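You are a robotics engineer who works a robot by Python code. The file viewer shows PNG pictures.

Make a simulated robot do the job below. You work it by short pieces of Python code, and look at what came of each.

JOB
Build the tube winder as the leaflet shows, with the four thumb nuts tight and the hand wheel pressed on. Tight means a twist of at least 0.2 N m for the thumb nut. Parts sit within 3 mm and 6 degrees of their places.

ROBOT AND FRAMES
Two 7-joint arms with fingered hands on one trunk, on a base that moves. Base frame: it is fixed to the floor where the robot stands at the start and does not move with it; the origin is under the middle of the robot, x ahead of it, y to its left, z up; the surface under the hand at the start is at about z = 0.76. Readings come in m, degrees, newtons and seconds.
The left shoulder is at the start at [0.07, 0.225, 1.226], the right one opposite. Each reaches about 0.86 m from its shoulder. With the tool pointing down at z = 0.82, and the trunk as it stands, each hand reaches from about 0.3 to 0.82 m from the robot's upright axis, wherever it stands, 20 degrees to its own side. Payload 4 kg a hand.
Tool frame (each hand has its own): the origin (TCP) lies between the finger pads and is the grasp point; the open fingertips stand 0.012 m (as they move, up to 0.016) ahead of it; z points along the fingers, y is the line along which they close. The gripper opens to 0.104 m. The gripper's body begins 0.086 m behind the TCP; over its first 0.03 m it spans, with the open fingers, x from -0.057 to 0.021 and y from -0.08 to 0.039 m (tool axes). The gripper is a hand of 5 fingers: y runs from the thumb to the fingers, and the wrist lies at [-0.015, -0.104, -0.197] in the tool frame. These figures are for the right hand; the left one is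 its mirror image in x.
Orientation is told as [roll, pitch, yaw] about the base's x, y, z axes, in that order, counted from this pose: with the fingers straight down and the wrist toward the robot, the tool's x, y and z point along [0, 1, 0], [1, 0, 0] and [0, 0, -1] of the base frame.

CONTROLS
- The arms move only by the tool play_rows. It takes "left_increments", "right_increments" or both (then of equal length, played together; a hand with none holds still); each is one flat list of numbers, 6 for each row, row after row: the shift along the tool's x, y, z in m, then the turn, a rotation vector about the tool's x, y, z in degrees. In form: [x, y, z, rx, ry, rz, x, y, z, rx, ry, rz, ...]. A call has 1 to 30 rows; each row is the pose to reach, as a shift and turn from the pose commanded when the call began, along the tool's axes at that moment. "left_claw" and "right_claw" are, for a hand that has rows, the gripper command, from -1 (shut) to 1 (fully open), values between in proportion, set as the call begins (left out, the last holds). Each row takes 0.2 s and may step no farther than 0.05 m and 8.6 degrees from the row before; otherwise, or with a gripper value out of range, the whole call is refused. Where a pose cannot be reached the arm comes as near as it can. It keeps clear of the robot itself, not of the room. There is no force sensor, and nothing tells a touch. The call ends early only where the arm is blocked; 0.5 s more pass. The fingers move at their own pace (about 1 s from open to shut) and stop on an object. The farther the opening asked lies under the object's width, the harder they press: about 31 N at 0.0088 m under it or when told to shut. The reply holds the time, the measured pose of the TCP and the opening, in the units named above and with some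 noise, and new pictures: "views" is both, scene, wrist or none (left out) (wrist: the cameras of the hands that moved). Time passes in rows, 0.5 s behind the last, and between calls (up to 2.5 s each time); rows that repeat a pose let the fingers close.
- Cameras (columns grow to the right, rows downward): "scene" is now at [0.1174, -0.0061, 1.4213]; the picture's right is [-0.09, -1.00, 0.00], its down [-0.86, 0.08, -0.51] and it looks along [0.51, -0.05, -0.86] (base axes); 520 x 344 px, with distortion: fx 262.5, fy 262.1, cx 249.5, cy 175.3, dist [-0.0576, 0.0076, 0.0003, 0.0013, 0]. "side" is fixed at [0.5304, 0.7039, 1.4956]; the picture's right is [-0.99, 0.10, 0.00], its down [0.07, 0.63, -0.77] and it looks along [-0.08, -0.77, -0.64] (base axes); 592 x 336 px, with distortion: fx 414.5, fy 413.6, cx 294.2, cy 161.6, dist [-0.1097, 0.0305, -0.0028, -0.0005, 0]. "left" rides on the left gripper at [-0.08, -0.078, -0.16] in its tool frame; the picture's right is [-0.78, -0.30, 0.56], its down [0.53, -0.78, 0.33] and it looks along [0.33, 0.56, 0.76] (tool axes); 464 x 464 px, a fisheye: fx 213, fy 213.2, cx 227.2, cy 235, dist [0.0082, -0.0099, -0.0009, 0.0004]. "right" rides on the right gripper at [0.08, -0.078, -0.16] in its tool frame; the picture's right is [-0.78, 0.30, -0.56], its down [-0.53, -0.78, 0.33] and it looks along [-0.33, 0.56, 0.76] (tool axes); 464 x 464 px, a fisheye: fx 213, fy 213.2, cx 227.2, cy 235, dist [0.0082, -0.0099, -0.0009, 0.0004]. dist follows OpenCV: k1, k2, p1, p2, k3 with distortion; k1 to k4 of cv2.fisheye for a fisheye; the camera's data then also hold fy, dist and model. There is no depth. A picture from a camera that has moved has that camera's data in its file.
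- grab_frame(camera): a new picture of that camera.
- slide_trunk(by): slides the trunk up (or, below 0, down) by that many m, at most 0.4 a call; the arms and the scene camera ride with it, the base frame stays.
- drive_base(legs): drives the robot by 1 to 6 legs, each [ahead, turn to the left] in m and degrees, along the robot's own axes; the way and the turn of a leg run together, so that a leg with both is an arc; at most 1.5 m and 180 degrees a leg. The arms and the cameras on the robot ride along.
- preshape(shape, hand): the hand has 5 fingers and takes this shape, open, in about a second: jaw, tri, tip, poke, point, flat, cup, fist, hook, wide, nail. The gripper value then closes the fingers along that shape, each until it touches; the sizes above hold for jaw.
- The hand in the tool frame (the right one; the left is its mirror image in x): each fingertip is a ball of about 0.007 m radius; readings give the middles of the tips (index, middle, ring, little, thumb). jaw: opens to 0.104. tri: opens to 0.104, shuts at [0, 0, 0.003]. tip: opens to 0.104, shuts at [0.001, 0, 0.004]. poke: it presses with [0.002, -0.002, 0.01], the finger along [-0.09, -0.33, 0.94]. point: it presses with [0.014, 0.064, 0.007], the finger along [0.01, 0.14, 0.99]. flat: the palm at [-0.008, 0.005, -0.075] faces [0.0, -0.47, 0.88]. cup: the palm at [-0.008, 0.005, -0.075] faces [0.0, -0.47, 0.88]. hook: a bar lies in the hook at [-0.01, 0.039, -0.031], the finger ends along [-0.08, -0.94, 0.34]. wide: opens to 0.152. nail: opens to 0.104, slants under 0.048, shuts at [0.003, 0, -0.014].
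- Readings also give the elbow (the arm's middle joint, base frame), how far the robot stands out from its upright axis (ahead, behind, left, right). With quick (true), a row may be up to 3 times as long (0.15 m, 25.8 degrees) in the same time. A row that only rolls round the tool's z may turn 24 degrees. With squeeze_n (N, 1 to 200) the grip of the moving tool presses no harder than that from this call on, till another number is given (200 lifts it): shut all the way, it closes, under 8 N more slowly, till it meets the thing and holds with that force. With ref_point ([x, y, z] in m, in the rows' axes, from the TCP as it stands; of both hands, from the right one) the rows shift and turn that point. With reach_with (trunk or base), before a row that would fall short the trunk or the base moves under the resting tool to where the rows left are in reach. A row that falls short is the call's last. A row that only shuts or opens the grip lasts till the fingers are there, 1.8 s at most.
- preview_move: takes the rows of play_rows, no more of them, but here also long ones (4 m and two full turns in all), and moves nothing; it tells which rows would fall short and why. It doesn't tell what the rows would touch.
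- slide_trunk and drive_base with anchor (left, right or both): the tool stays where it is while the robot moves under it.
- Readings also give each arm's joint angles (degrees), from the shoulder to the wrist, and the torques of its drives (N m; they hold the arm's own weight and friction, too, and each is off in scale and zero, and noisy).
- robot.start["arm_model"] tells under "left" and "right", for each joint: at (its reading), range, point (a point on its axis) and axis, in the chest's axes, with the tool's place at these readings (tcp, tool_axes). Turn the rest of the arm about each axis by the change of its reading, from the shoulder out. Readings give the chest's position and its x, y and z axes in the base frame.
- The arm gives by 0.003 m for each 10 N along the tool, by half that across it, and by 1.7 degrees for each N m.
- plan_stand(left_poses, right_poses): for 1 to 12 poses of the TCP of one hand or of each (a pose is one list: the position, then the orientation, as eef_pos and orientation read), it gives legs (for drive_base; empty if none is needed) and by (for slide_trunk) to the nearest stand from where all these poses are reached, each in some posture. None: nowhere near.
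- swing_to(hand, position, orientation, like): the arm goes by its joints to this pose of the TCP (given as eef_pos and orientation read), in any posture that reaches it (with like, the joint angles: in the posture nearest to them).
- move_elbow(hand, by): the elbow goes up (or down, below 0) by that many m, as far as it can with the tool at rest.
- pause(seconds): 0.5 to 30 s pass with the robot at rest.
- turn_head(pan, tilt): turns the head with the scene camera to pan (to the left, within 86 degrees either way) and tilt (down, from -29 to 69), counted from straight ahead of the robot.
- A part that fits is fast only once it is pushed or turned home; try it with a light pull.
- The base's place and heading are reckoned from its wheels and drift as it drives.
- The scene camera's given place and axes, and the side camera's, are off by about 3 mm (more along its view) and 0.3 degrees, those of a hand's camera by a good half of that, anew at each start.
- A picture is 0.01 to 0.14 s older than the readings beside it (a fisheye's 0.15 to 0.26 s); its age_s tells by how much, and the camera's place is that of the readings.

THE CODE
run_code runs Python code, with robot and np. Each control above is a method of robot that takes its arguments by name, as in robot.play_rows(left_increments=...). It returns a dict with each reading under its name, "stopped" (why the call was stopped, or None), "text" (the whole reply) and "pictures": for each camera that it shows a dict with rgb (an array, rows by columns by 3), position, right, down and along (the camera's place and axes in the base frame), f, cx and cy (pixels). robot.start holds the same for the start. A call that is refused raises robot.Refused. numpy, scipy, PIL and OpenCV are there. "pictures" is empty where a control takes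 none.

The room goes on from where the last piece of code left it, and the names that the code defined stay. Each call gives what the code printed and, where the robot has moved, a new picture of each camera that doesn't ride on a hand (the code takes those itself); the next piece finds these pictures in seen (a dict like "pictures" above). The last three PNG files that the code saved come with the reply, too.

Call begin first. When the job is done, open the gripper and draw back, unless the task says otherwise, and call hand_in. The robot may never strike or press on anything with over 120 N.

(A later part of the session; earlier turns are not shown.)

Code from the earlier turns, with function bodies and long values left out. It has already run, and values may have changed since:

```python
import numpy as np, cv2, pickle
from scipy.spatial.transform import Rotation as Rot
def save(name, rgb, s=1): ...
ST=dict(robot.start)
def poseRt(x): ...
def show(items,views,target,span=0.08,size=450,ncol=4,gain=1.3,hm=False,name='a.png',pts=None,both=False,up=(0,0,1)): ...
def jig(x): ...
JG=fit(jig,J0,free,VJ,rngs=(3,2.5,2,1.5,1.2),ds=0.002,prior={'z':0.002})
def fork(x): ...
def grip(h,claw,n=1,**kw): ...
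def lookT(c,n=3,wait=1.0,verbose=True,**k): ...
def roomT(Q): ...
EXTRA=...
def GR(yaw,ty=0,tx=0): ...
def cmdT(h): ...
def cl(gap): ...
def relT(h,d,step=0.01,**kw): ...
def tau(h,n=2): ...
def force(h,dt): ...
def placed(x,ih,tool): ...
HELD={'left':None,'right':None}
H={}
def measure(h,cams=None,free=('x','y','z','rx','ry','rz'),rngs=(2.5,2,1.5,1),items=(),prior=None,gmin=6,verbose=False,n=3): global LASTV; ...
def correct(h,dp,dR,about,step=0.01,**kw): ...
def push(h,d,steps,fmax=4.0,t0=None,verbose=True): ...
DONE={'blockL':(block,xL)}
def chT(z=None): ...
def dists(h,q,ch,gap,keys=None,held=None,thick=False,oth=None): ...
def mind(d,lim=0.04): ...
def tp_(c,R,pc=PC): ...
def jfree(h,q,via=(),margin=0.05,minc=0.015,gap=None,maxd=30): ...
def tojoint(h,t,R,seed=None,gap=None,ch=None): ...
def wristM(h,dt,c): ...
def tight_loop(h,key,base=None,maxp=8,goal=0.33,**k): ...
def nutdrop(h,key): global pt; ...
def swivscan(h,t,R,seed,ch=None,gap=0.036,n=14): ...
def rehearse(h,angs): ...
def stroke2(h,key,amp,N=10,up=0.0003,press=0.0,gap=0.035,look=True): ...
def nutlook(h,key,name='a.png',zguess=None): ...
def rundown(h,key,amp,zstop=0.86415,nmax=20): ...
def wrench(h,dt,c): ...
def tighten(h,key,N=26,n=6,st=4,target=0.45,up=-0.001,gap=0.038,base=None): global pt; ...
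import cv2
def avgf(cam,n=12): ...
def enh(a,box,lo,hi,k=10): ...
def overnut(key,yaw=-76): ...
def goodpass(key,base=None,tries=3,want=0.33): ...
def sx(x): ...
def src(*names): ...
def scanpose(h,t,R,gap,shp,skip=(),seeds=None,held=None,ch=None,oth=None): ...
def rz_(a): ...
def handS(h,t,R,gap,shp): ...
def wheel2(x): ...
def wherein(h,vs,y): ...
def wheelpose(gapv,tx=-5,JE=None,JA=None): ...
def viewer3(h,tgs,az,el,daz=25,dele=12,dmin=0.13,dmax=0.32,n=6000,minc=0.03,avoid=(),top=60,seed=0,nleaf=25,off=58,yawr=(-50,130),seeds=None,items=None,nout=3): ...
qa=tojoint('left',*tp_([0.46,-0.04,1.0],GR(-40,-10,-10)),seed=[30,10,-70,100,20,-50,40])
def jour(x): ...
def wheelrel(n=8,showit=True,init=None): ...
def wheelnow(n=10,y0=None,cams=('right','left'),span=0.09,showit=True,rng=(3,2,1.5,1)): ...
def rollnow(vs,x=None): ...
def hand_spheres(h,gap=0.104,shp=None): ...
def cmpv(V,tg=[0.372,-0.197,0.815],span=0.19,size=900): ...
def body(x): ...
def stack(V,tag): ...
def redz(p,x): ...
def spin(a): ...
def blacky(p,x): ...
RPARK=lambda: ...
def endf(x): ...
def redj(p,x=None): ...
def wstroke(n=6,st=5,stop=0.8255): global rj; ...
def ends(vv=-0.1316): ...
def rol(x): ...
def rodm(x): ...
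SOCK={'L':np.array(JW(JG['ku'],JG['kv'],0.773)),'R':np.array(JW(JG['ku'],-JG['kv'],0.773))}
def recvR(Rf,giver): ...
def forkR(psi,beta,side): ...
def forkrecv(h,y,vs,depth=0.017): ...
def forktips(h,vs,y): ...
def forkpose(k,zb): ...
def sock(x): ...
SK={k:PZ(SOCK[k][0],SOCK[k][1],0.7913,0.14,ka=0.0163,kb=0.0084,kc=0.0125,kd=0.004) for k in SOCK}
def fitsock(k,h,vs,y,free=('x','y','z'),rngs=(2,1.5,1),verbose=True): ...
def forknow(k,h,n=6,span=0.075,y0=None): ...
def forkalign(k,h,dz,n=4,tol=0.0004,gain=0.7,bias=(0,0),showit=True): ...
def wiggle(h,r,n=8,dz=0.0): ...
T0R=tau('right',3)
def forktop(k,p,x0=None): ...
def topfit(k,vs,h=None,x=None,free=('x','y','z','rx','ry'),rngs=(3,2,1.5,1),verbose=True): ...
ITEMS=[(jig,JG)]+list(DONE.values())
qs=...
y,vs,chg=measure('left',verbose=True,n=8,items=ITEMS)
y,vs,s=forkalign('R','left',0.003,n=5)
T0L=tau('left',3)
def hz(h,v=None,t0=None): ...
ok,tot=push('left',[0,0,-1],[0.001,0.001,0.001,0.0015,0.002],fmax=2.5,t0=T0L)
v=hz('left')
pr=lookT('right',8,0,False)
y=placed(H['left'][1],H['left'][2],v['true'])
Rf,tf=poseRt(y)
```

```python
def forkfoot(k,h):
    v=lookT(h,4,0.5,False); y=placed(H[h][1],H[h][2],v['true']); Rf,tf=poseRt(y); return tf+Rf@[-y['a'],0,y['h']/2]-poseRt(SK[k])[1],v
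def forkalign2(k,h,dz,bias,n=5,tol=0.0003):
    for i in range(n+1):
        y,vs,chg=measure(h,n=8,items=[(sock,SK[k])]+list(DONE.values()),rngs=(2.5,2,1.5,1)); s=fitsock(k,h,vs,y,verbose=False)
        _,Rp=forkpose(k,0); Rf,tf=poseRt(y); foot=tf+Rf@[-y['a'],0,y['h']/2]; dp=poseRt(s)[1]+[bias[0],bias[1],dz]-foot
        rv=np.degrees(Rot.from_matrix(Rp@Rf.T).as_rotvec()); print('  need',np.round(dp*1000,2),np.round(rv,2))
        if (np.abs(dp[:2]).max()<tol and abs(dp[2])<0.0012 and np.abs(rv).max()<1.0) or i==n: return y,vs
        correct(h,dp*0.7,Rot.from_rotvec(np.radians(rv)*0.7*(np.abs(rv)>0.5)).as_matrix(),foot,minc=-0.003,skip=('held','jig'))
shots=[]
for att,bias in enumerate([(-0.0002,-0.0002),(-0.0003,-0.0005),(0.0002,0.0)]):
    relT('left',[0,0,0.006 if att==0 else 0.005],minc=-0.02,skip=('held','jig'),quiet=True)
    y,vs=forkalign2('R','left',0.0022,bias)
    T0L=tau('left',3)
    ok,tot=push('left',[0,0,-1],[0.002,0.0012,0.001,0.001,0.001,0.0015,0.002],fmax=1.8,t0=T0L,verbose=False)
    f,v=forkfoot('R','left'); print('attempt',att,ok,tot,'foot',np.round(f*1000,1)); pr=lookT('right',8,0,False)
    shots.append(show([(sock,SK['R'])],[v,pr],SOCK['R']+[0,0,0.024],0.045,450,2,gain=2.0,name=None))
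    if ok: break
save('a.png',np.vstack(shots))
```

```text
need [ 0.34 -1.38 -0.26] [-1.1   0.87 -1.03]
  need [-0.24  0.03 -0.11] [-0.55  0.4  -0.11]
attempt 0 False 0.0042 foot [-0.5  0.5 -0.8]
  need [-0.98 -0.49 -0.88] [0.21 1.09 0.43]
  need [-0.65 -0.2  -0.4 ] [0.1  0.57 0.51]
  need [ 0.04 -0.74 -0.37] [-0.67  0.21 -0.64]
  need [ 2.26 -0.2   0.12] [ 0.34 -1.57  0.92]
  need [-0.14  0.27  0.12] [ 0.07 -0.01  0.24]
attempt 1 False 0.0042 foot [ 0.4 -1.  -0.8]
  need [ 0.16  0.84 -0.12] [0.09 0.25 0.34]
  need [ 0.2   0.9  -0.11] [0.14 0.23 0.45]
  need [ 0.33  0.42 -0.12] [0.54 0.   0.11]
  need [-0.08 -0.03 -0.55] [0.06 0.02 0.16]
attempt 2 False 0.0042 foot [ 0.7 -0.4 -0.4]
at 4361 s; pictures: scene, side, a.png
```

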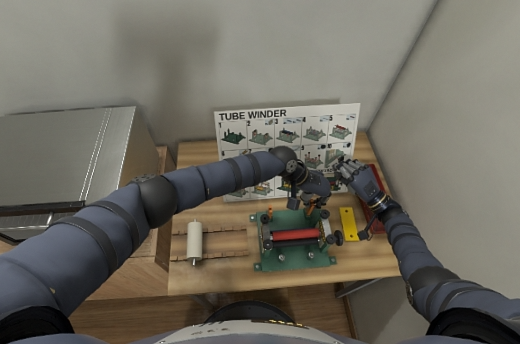

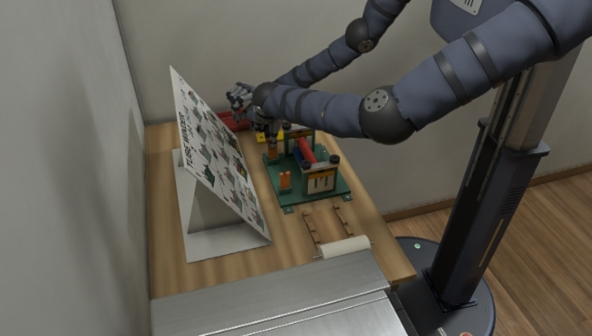

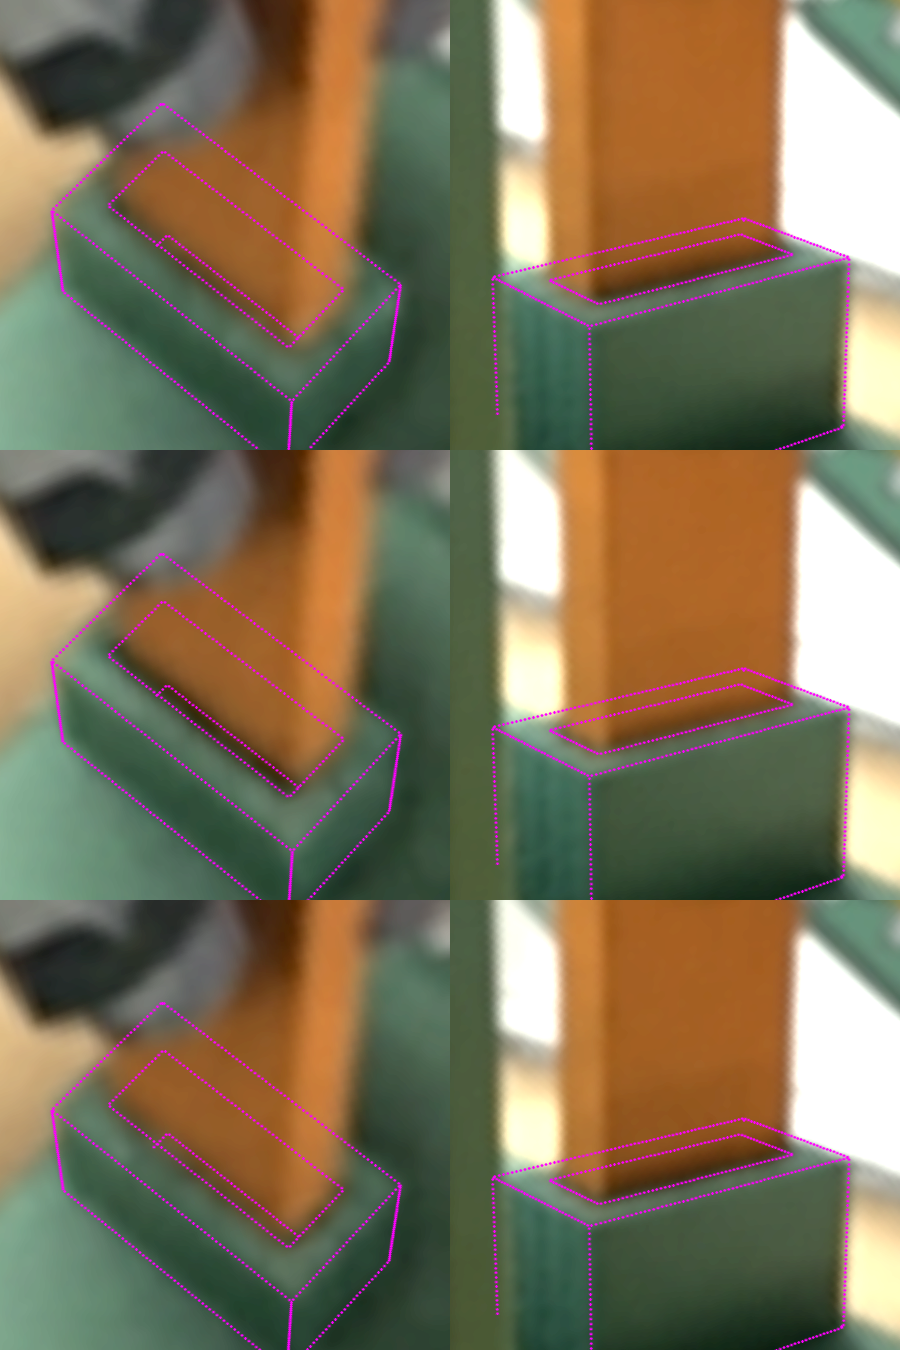

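```python
def tiltabout(h,deg,pt_,**k):
    correct(h,np.zeros(3),Rot.from_rotvec(np.radians(deg)*np.array([0,1,0])).as_matrix(),pt_,minc=-0.02,skip=('held','jig'),**k)
relT('left',[0,0,0.008],minc=-0.02,skip=('held','jig'),quiet=True)
y,vs=forkalign2('R','left',0.004,(0.0016,-0.0001),tol=0.0004)
Rf,tf=poseRt(y); foot=tf+Rf@[-y['a'],0,y['h']/2]
t,R=cmdT('left'); dR=Rot.from_rotvec(np.radians(-5)*np.array([0,1,0])).as_matrix()
for s_ in(1,-1):
    dR=Rot.from_rotvec(np.radians(5*s_)*np.array([0,1,0])).as_matrix(); C,r=handS('left',foot+dR@(t-foot)-[0,0,0.006],dR@R,0.004,'tri'); print(s_,round((roomT(C)['jig']-r).min()*1000,1))
```

```text
need [ 0.76 -0.97 -2.62] [-0.25  0.06  0.32]
  need [ 0.67  0.03 -1.59] [-0.7   0.29  0.76]
  need [0.69 0.19 0.93] [0.19 0.04 0.1 ]
  need [ 0.5  -0.15  0.99] [ 0.7  -0.26 -0.21]
  need [-0.63  0.28  0.62] [ 0.02 -0.08 -0.06]
  need [0.36 0.49 0.56] [ 0.31 -0.27 -0.4 ]
1 21.4
-1 6.1
at 4370 s; pictures: scene, side
```

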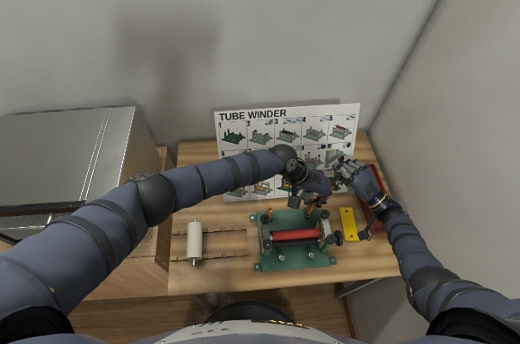

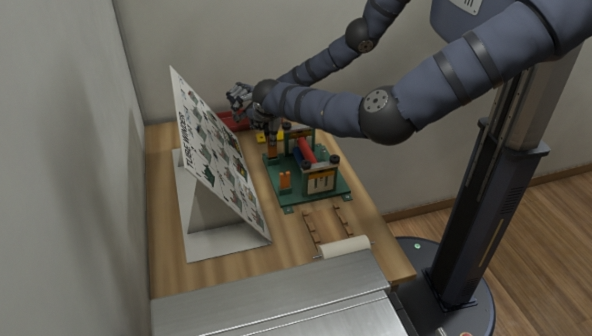

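```python
def forkstate(k,h,n=8):
    y,vs,chg=measure(h,n=n,items=[(sock,SK[k])]+list(DONE.values()),rngs=(2.5,2,1.5,1)); s=fitsock(k,h,vs,y,verbose=False)
    Rf,tf=poseRt(y); c=[tf+Rf@[-y['a'],e*y['b'],y['h']/2]-poseRt(s)[1] for e in(-1,1)]; c.sort(key=lambda p:p[0])
    rv=np.degrees(Rot.from_matrix(Rf@forkpose(k,0)[1].T).as_rotvec()); print('corners front/rear',np.round(np.array(c)*1000,2).tolist(),'tilt',np.round(rv,1)); return y,vs,c,rv
correct('left',np.array([-0.003,0.0003,0]),Rot.from_rotvec(np.radians(5)*np.array([0,1,0])).as_matrix(),foot,minc=-0.003,skip=('held','jig'))
for i in range(4):
    y,vs,c,rv=forkstate('R','left')
    e=np.array([0.0104,-0.0001,0.0012])-c[1]
    if abs(e[0])<0.0009 and abs(e[1])<0.0003 and abs(e[2])<0.001: break
    relT('left',e*0.75,minc=-0.003,skip=('held','jig'),quiet=True)
T0L=tau('left',3)
ok,tot=push('left',[0,0,-1],[0.0015,0.001,0.0008,0.0007,0.0007,0.0007],fmax=1.3,t0=T0L)
f,v=forkfoot('R','left'); print(ok,tot,'foot',np.round(f*1000,1)); pr=lookT('right',8,0,False)
show([(sock,SK['R'])],[v,pr],SOCK['R']+[0,0,0.024],0.045,600,2,gain=2.0)
```

```text
corners front/rear [[-13.45, -0.31, 4.67], [10.4, -0.04, 2.55]] tilt [-0.6  5.1  0.5]
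corners front/rear [[-13.3, -0.25, 4.67], [10.55, -0.01, 2.53]] tilt [-0.5  5.1  0.5]
corners front/rear [[-13.2, -0.35, 4.06], [10.65, -0.21, 1.93]] tilt [-0.4  5.1  0.2]
  1.5 mm F [0.3 0.6 1. ] lag [ 0.4 -1.1 -0.4] gap 0.0031
  2.5 mm F [-0.1  0.1  0.3] lag [-0.1 -0.6  0.1] gap 0.0031
  3.3 mm F [-0.3 -0.2 -0.4] lag [-0.  -0.8  0.8] gap 0.0031
  4.0 mm F [-0.   0.1  0.3] lag [-1.2 -0.8 -0.5] gap 0.0031
  4.7 mm F [-0.2  0.1 -0.6] lag [0.  0.7 0.3] gap 0.0031
  5.4 mm F [-0.6  0.2 -2.1] lag [-0.1 -0.3  1.7] gap 0.0031
False 0.0054 foot [-1.1 -0.3 -2.6]
at 4382 s; pictures: scene, side, a.png
```

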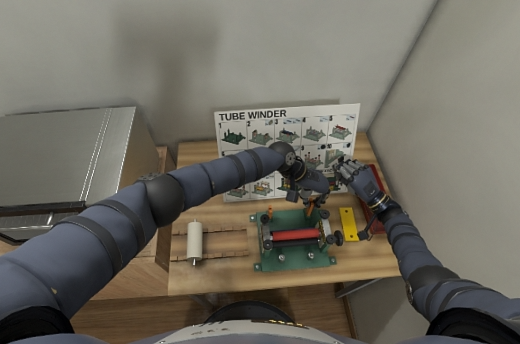

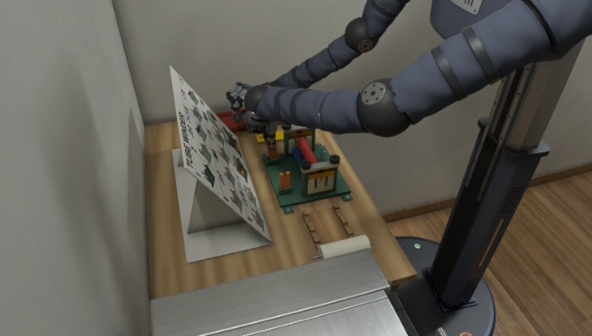

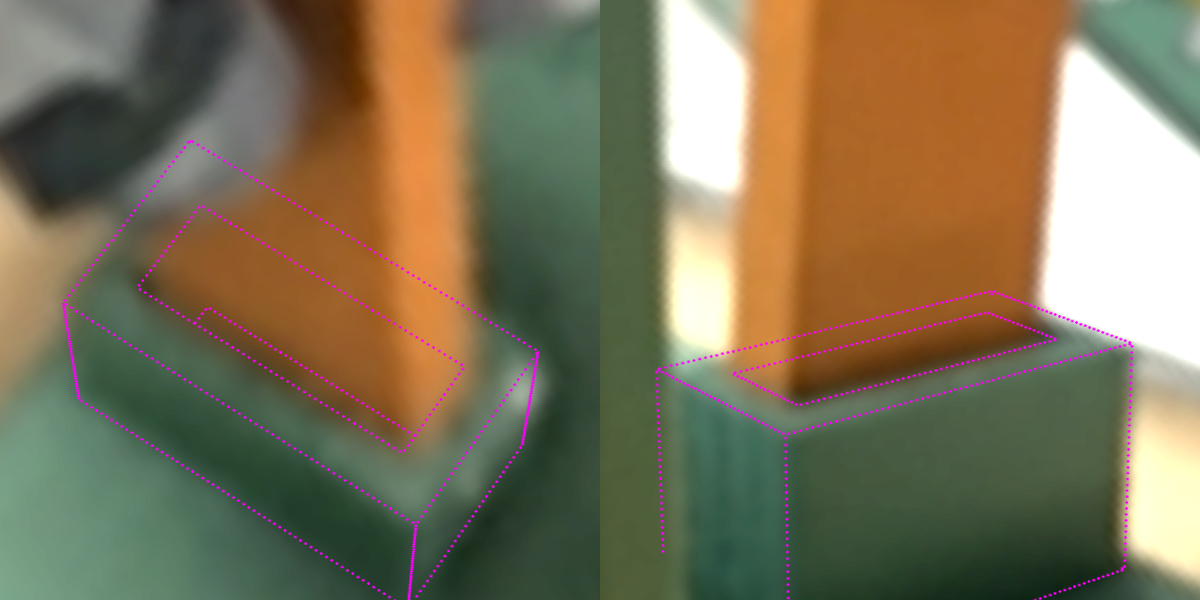

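```python
for i in range(5):
    relT('left',[0.0007,0,0],minc=-0.02,skip=('held','jig'),quiet=True); F=force('left',tau('left',2)-T0L); f,v=forkfoot('R','left'); print(i,'F',np.round(F,1),'foot',np.round(f*1000,1))
    if (F[2]>-0.9 and f[2]<-0.003) or F[0]>2.5: break
pr=lookT('right',8,0,False)
show([(sock,SK['R'])],[v,pr],SOCK['R']+[0,0,0.024],0.045,600,2,gain=2.0)
```

```text
0 F [-0.7 -0.4 -3.3] foot [-0.1 -0.4 -2.8]
1 F [-0.1 -0.4 -1.2] foot [ 0.  -0.1 -2.7]
2 F [-0.  -0.1 -0.3] foot [ 1.1 -0.5 -2.9]
3 F [-0.1  0.2 -0.1] foot [ 1.1 -0.4 -2.9]
4 F [-0.  -0.   0.2] foot [ 2.2 -0.7 -3.2]
at 4392 s; pictures: scene, side, a.png
```

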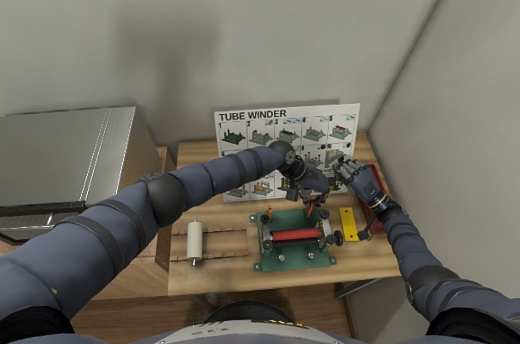

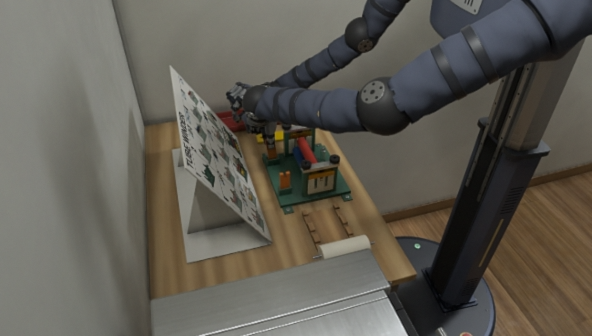

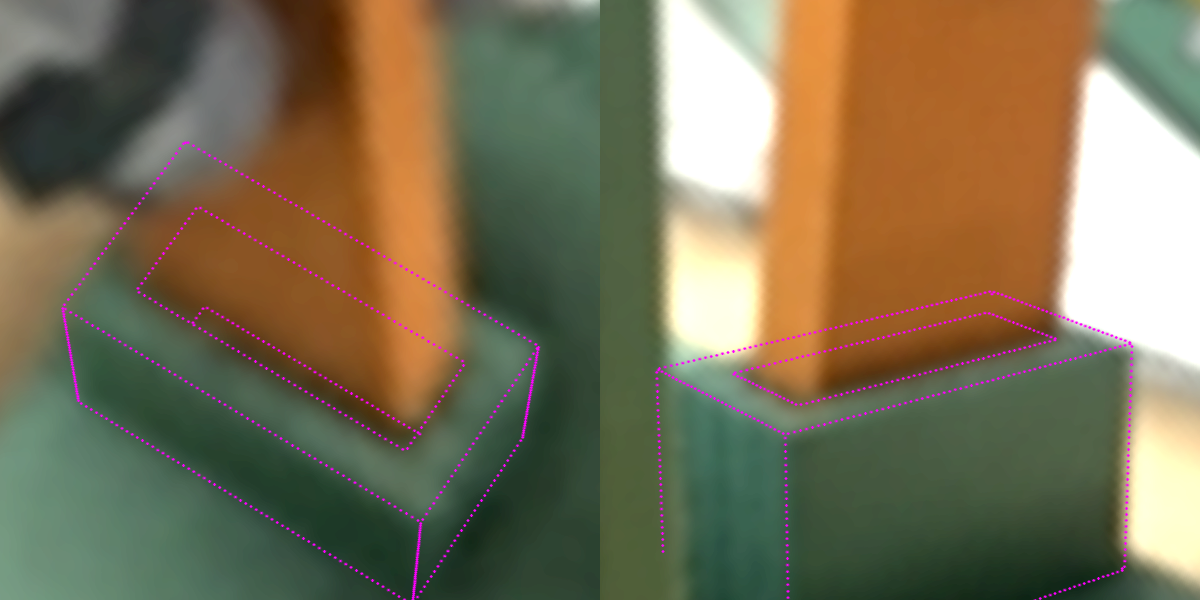

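```python
relT('left',[-0.001,0.0003,-0.003],minc=-0.02,skip=('held','jig'),quiet=True); print(np.round(force('left',tau('left',2)-T0L),1))
mouth=poseRt(SK['R'])[1]+[0,0,-0.003]
for a in(2.5,2.8):
    correct('left',np.array([-0.0003,0,-0.001]),Rot.from_rotvec(np.radians(-a)*np.array([0,1,0])).as_matrix(),mouth,minc=-0.02,skip=('held','jig'))
f,v=forkfoot('R','left'); print('foot',np.round(f*1000,1)); pr=lookT('right',8,0,False)
T0L=tau('left',3)
ok,tot=push('left',[0,0,-1],[0.003,0.003,0.002,0.002,0.0015,0.001,0.001,0.001,0.001,0.001,0.001,0.001],fmax=5.0,t0=T0L)
f,v=forkfoot('R','left'); print('foot',np.round(f*1000,1)); pr=lookT('right',8,0,False)
yR=topfit('R',[v,pr],'left',rngs=(4,3,2,1.2))
show([(fork,yR),(sock,SK['R'])],[v,pr],SOCK['R']+[0,0,0.04],0.09,600,2,gain=1.6,both=True)
```

```text
[ 0.1 -0.1 -0.3]
foot [ 1.1 -0.  -7.9]
  3.0 mm F [-0.1 -0.1 -0.3] lag [ 0.5 -0.7 -0. ] gap 0.0043
  6.0 mm F [-0.   0.2  0.1] lag [ 0.9 -0.6 -1. ] gap 0.0043
  8.0 mm F [-0.3 -0.9 -1.5] lag [ 0.1 -0.7  0.2] gap 0.0043
  10.0 mm F [-0.4 -0.4 -0.3] lag [ 0.1 -1.9  0.3] gap 0.0042
  11.5 mm F [-0.4 -0.6 -1. ] lag [ 1.5 -0.4  0.2] gap 0.0046
  12.5 mm F [-0.3 -0.3 -0.7] lag [ 0.6 -1.2 -0.9] gap 0.0051
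  13.5 mm F [-0.3 -0.3 -0.6] lag [ 0.6 -1.1  0.1] gap 0.0051
  14.5 mm F [-0.9 -0.7 -3.3] lag [ 0.9 -2.   0.9] gap 0.0053
  15.5 mm F [-0.7 -1.1 -4.6] lag [ 1.  -2.2  1.9] gap 0.0043
  16.5 mm F [-0.9 -0.8 -5.8] lag [ 1.1 -2.   2.6] gap 0.0043
foot [  0.8  -0.5 -22. ]
top [ 460.3 -257.1  839.2] tilt [ 0.6 -0.4 -0. ]
at 4407 s; pictures: scene, side, a.png
```

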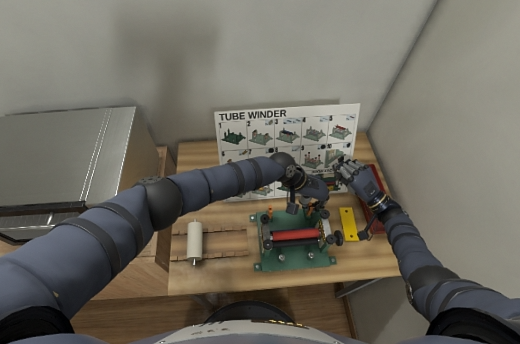

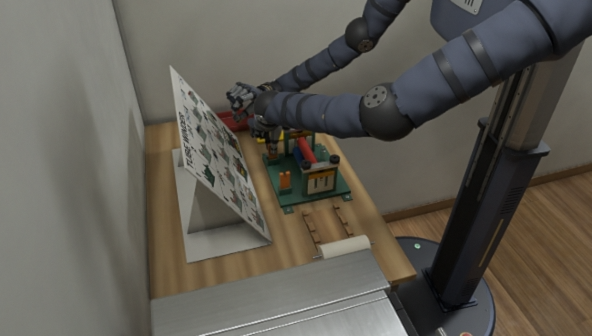

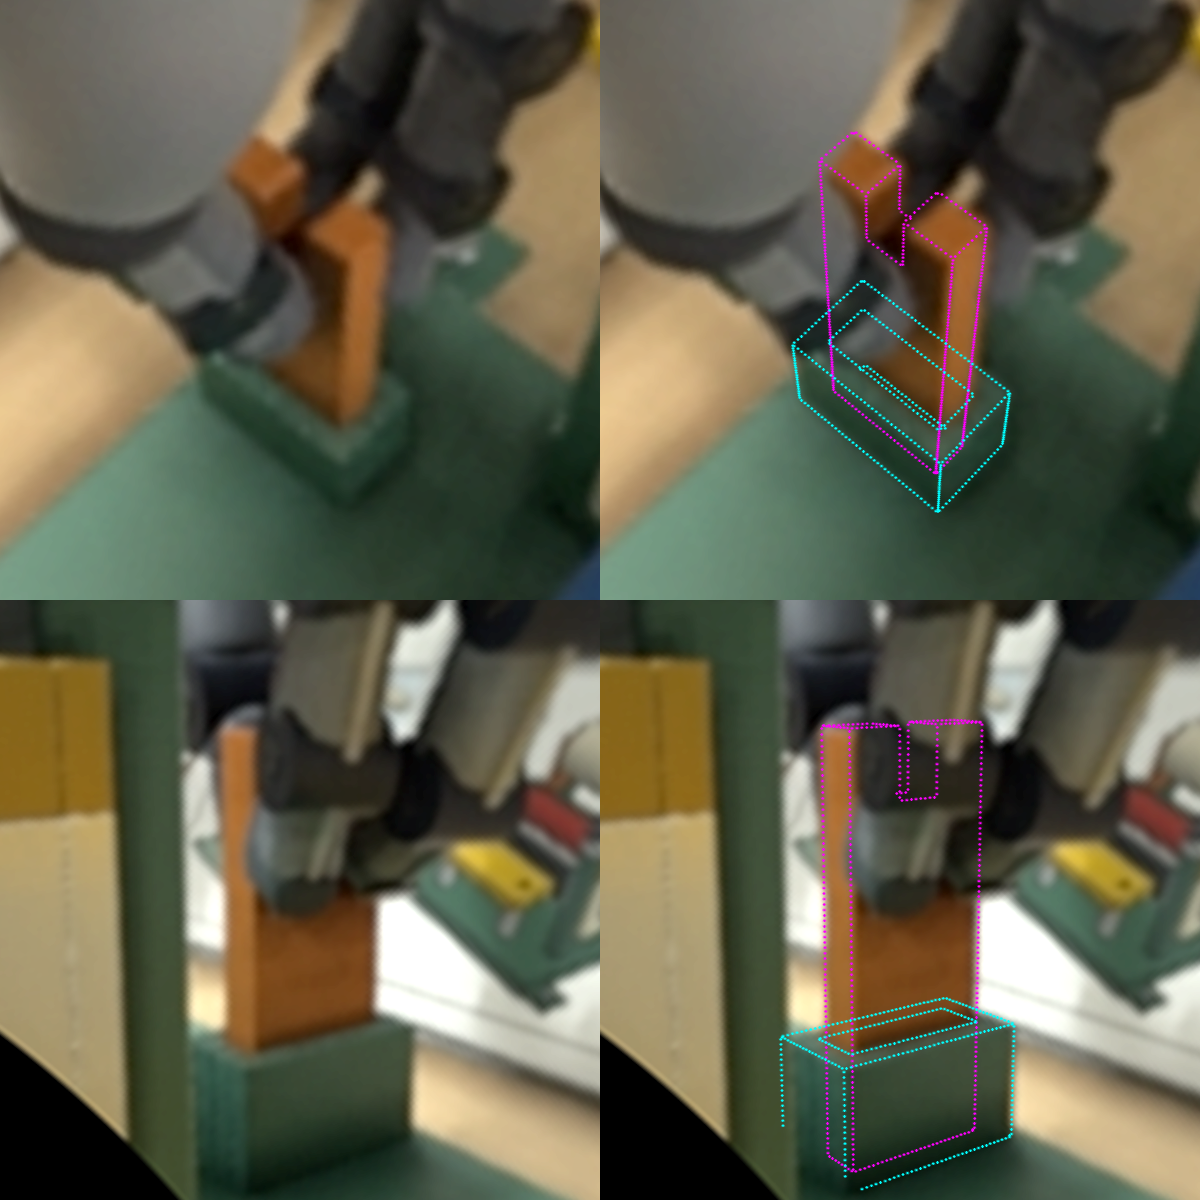

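```python
relT('left',[0,0.0005,0.0025],minc=-0.03,skip=('held','jig'),quiet=True)
grip('left',cl(0.022),3); HELD['left']=None; H['left']=None
relT('left',[0,0,0.045],step=0.008,minc=-0.01,skip=('jig',),quiet=True)
vs=[lookT('left',8,0.5,False),lookT('right',8,0,False)]
yR=topfit('R',vs,'left',x=yR,free=('x','y','z','rx','ry','rz'))
DONE['forkR']=(fork,yR); ITEMS=[(jig,JG)]+list(DONE.values()); EXTRA['forkR']=[([0.4475,-0.2605,0.77],[0.4725,-0.2528,0.839])]
show([(fork,yR),(sock,SK['R'])],vs,SOCK['R']+[0,0,0.04],0.09,600,2,gain=1.6,both=True)
```

```text
left pos [ 0.4971 -0.1782  0.8241] ori [ -1.5  -0.8 -83. ] err mm [-1.1 -0.8 -0.9] deg [ 0.1  0.1 -0.1] gap 0.0233 q [49.3, -6.8, -86.7, 48.0, 81.9, -39.4, -44.5] elb [0.3298, 0.1581, 1.1368] t 4409.8
top [ 459.8 -256.3  838.1] tilt [-0.2  0.1  0.6]
at 4412 s; pictures: scene, side, a.png
```

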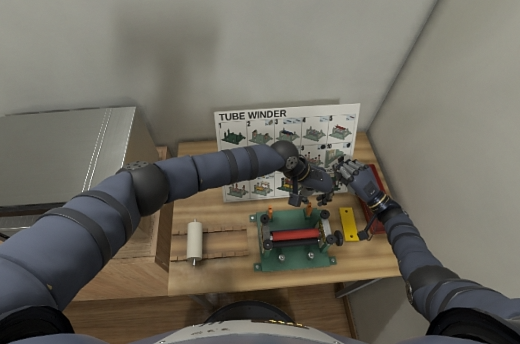

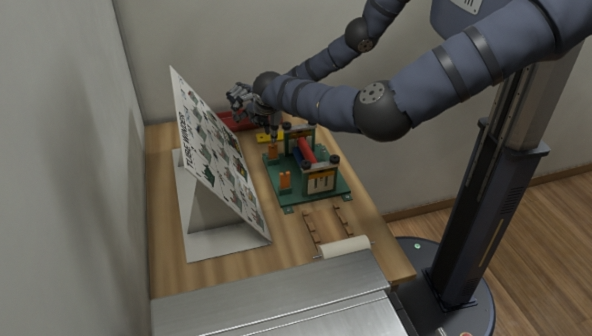

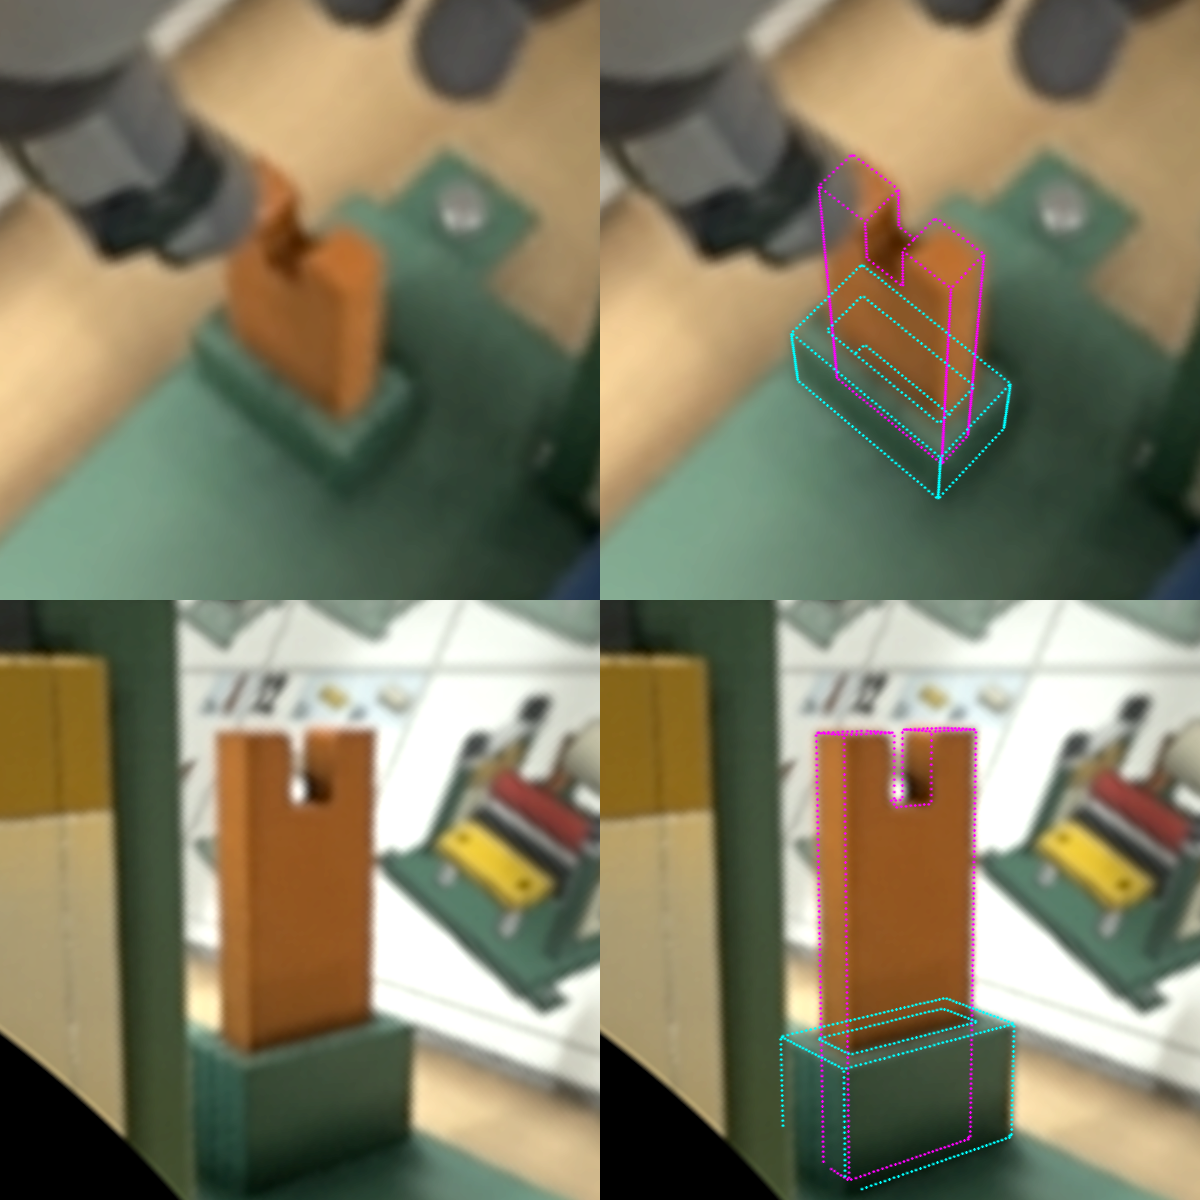

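```python
import os,glob
fs=sorted(glob.glob('*.png'),key=os.path.getmtime); print(os.getcwd(),len(fs)); print([f for f in fs if 'leaf' in f.lower() or 'lf' in f.lower()]); print(fs[:40])
from PIL import Image
for c in ('scene','side'):
    r=robot.grab_frame(camera=c); im=r['pictures'][c]['rgb']; Image.fromarray(im).resize((im.shape[1]*2,im.shape[0]*2),Image.LANCZOS).save(f'now_{c}.png')
```

```text
/workdir/runs/start0 7
[]
['scene.png', 'left.png', 'right.png', 'c.png', 'b.png', 'v.png', 'a.png']
at 4412 s; pictures: now_scene.png, now_side.png
```

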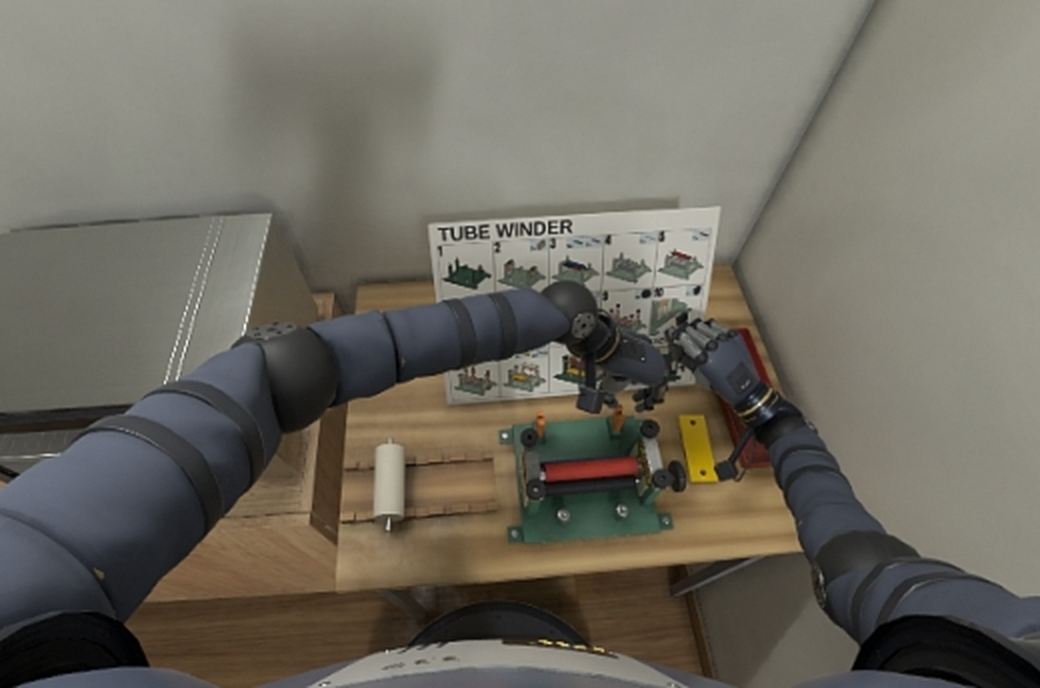

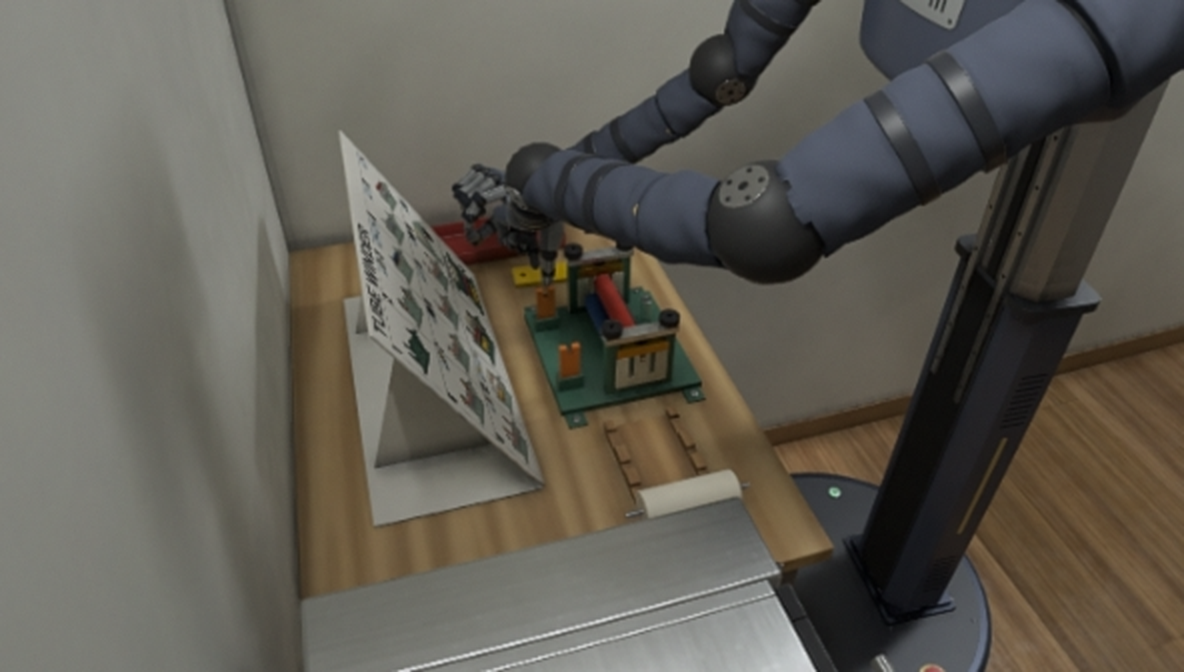

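```python
relT('left',[0,0,0.04],step=0.01,minc=-0.003,skip=('forkR',),quiet=True)
print(mind(dists('left',np.array(ST['left_joint angles']),chT(),0.023),0.05))
jfree('right',tojoint('right',*tp_([0.43,-0.38,0.95],GR(0,0,-10)),seed=[-15,20,0,113,20,-50,0]))
jfree('left',qa)
print(cmdT('left')[0],cmdT('right')[0])
vs=[lookT('left'),lookT('right')]
from PIL import Image
save('a.png',np.hstack([cv2.resize(v['rgb'],None,fx=2,fy=2,interpolation=cv2.INTER_CUBIC) for v in vs]).astype(np.uint8))
```

```text
{'jig': 29}
right ik 0.0002 [-17.  25.   7. 124.  24. -60.   4.] {}
path clearance mm {'rwall': (38, 1), 'tray': (32, 0), 'wheel': (33, 0), 'arm': (38, 0)}
right at [ 0.429 -0.38   0.954] [  0. -10.  -0.] q [-17.3, 25.2, 7.2, 123.9, 23.6, -59.2, 4.5] chest 1.3497 {}
path clearance mm {'jig': (29, 0)}
left at [ 0.458 -0.039  1.004] [-10. -10. -40.] q [31.5, 41.1, -58.7, 122.7, 30.7, -54.8, 37.1] chest 1.3488 {}
[ 0.4583 -0.0392  1.0037] [ 0.4294 -0.38    0.9536]
loc left 80 med 0.047 d [ 0.47  0.46 -0.33] [-0.04  0.03 -0.01] tool-cmd(T) mm [ 0.23  0.5  -0.97] [-0.16 -0.1  -0.05]
loc right 150 med 0.038 d [-1.03  0.15  0.41] [ 0.05 -0.04 -0.04] tool-cmd(T) mm [-0.16  1.69 -0.04] [-0.2  -0.09 -0.16]
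at 4426 s; pictures: scene, side, a.png
```

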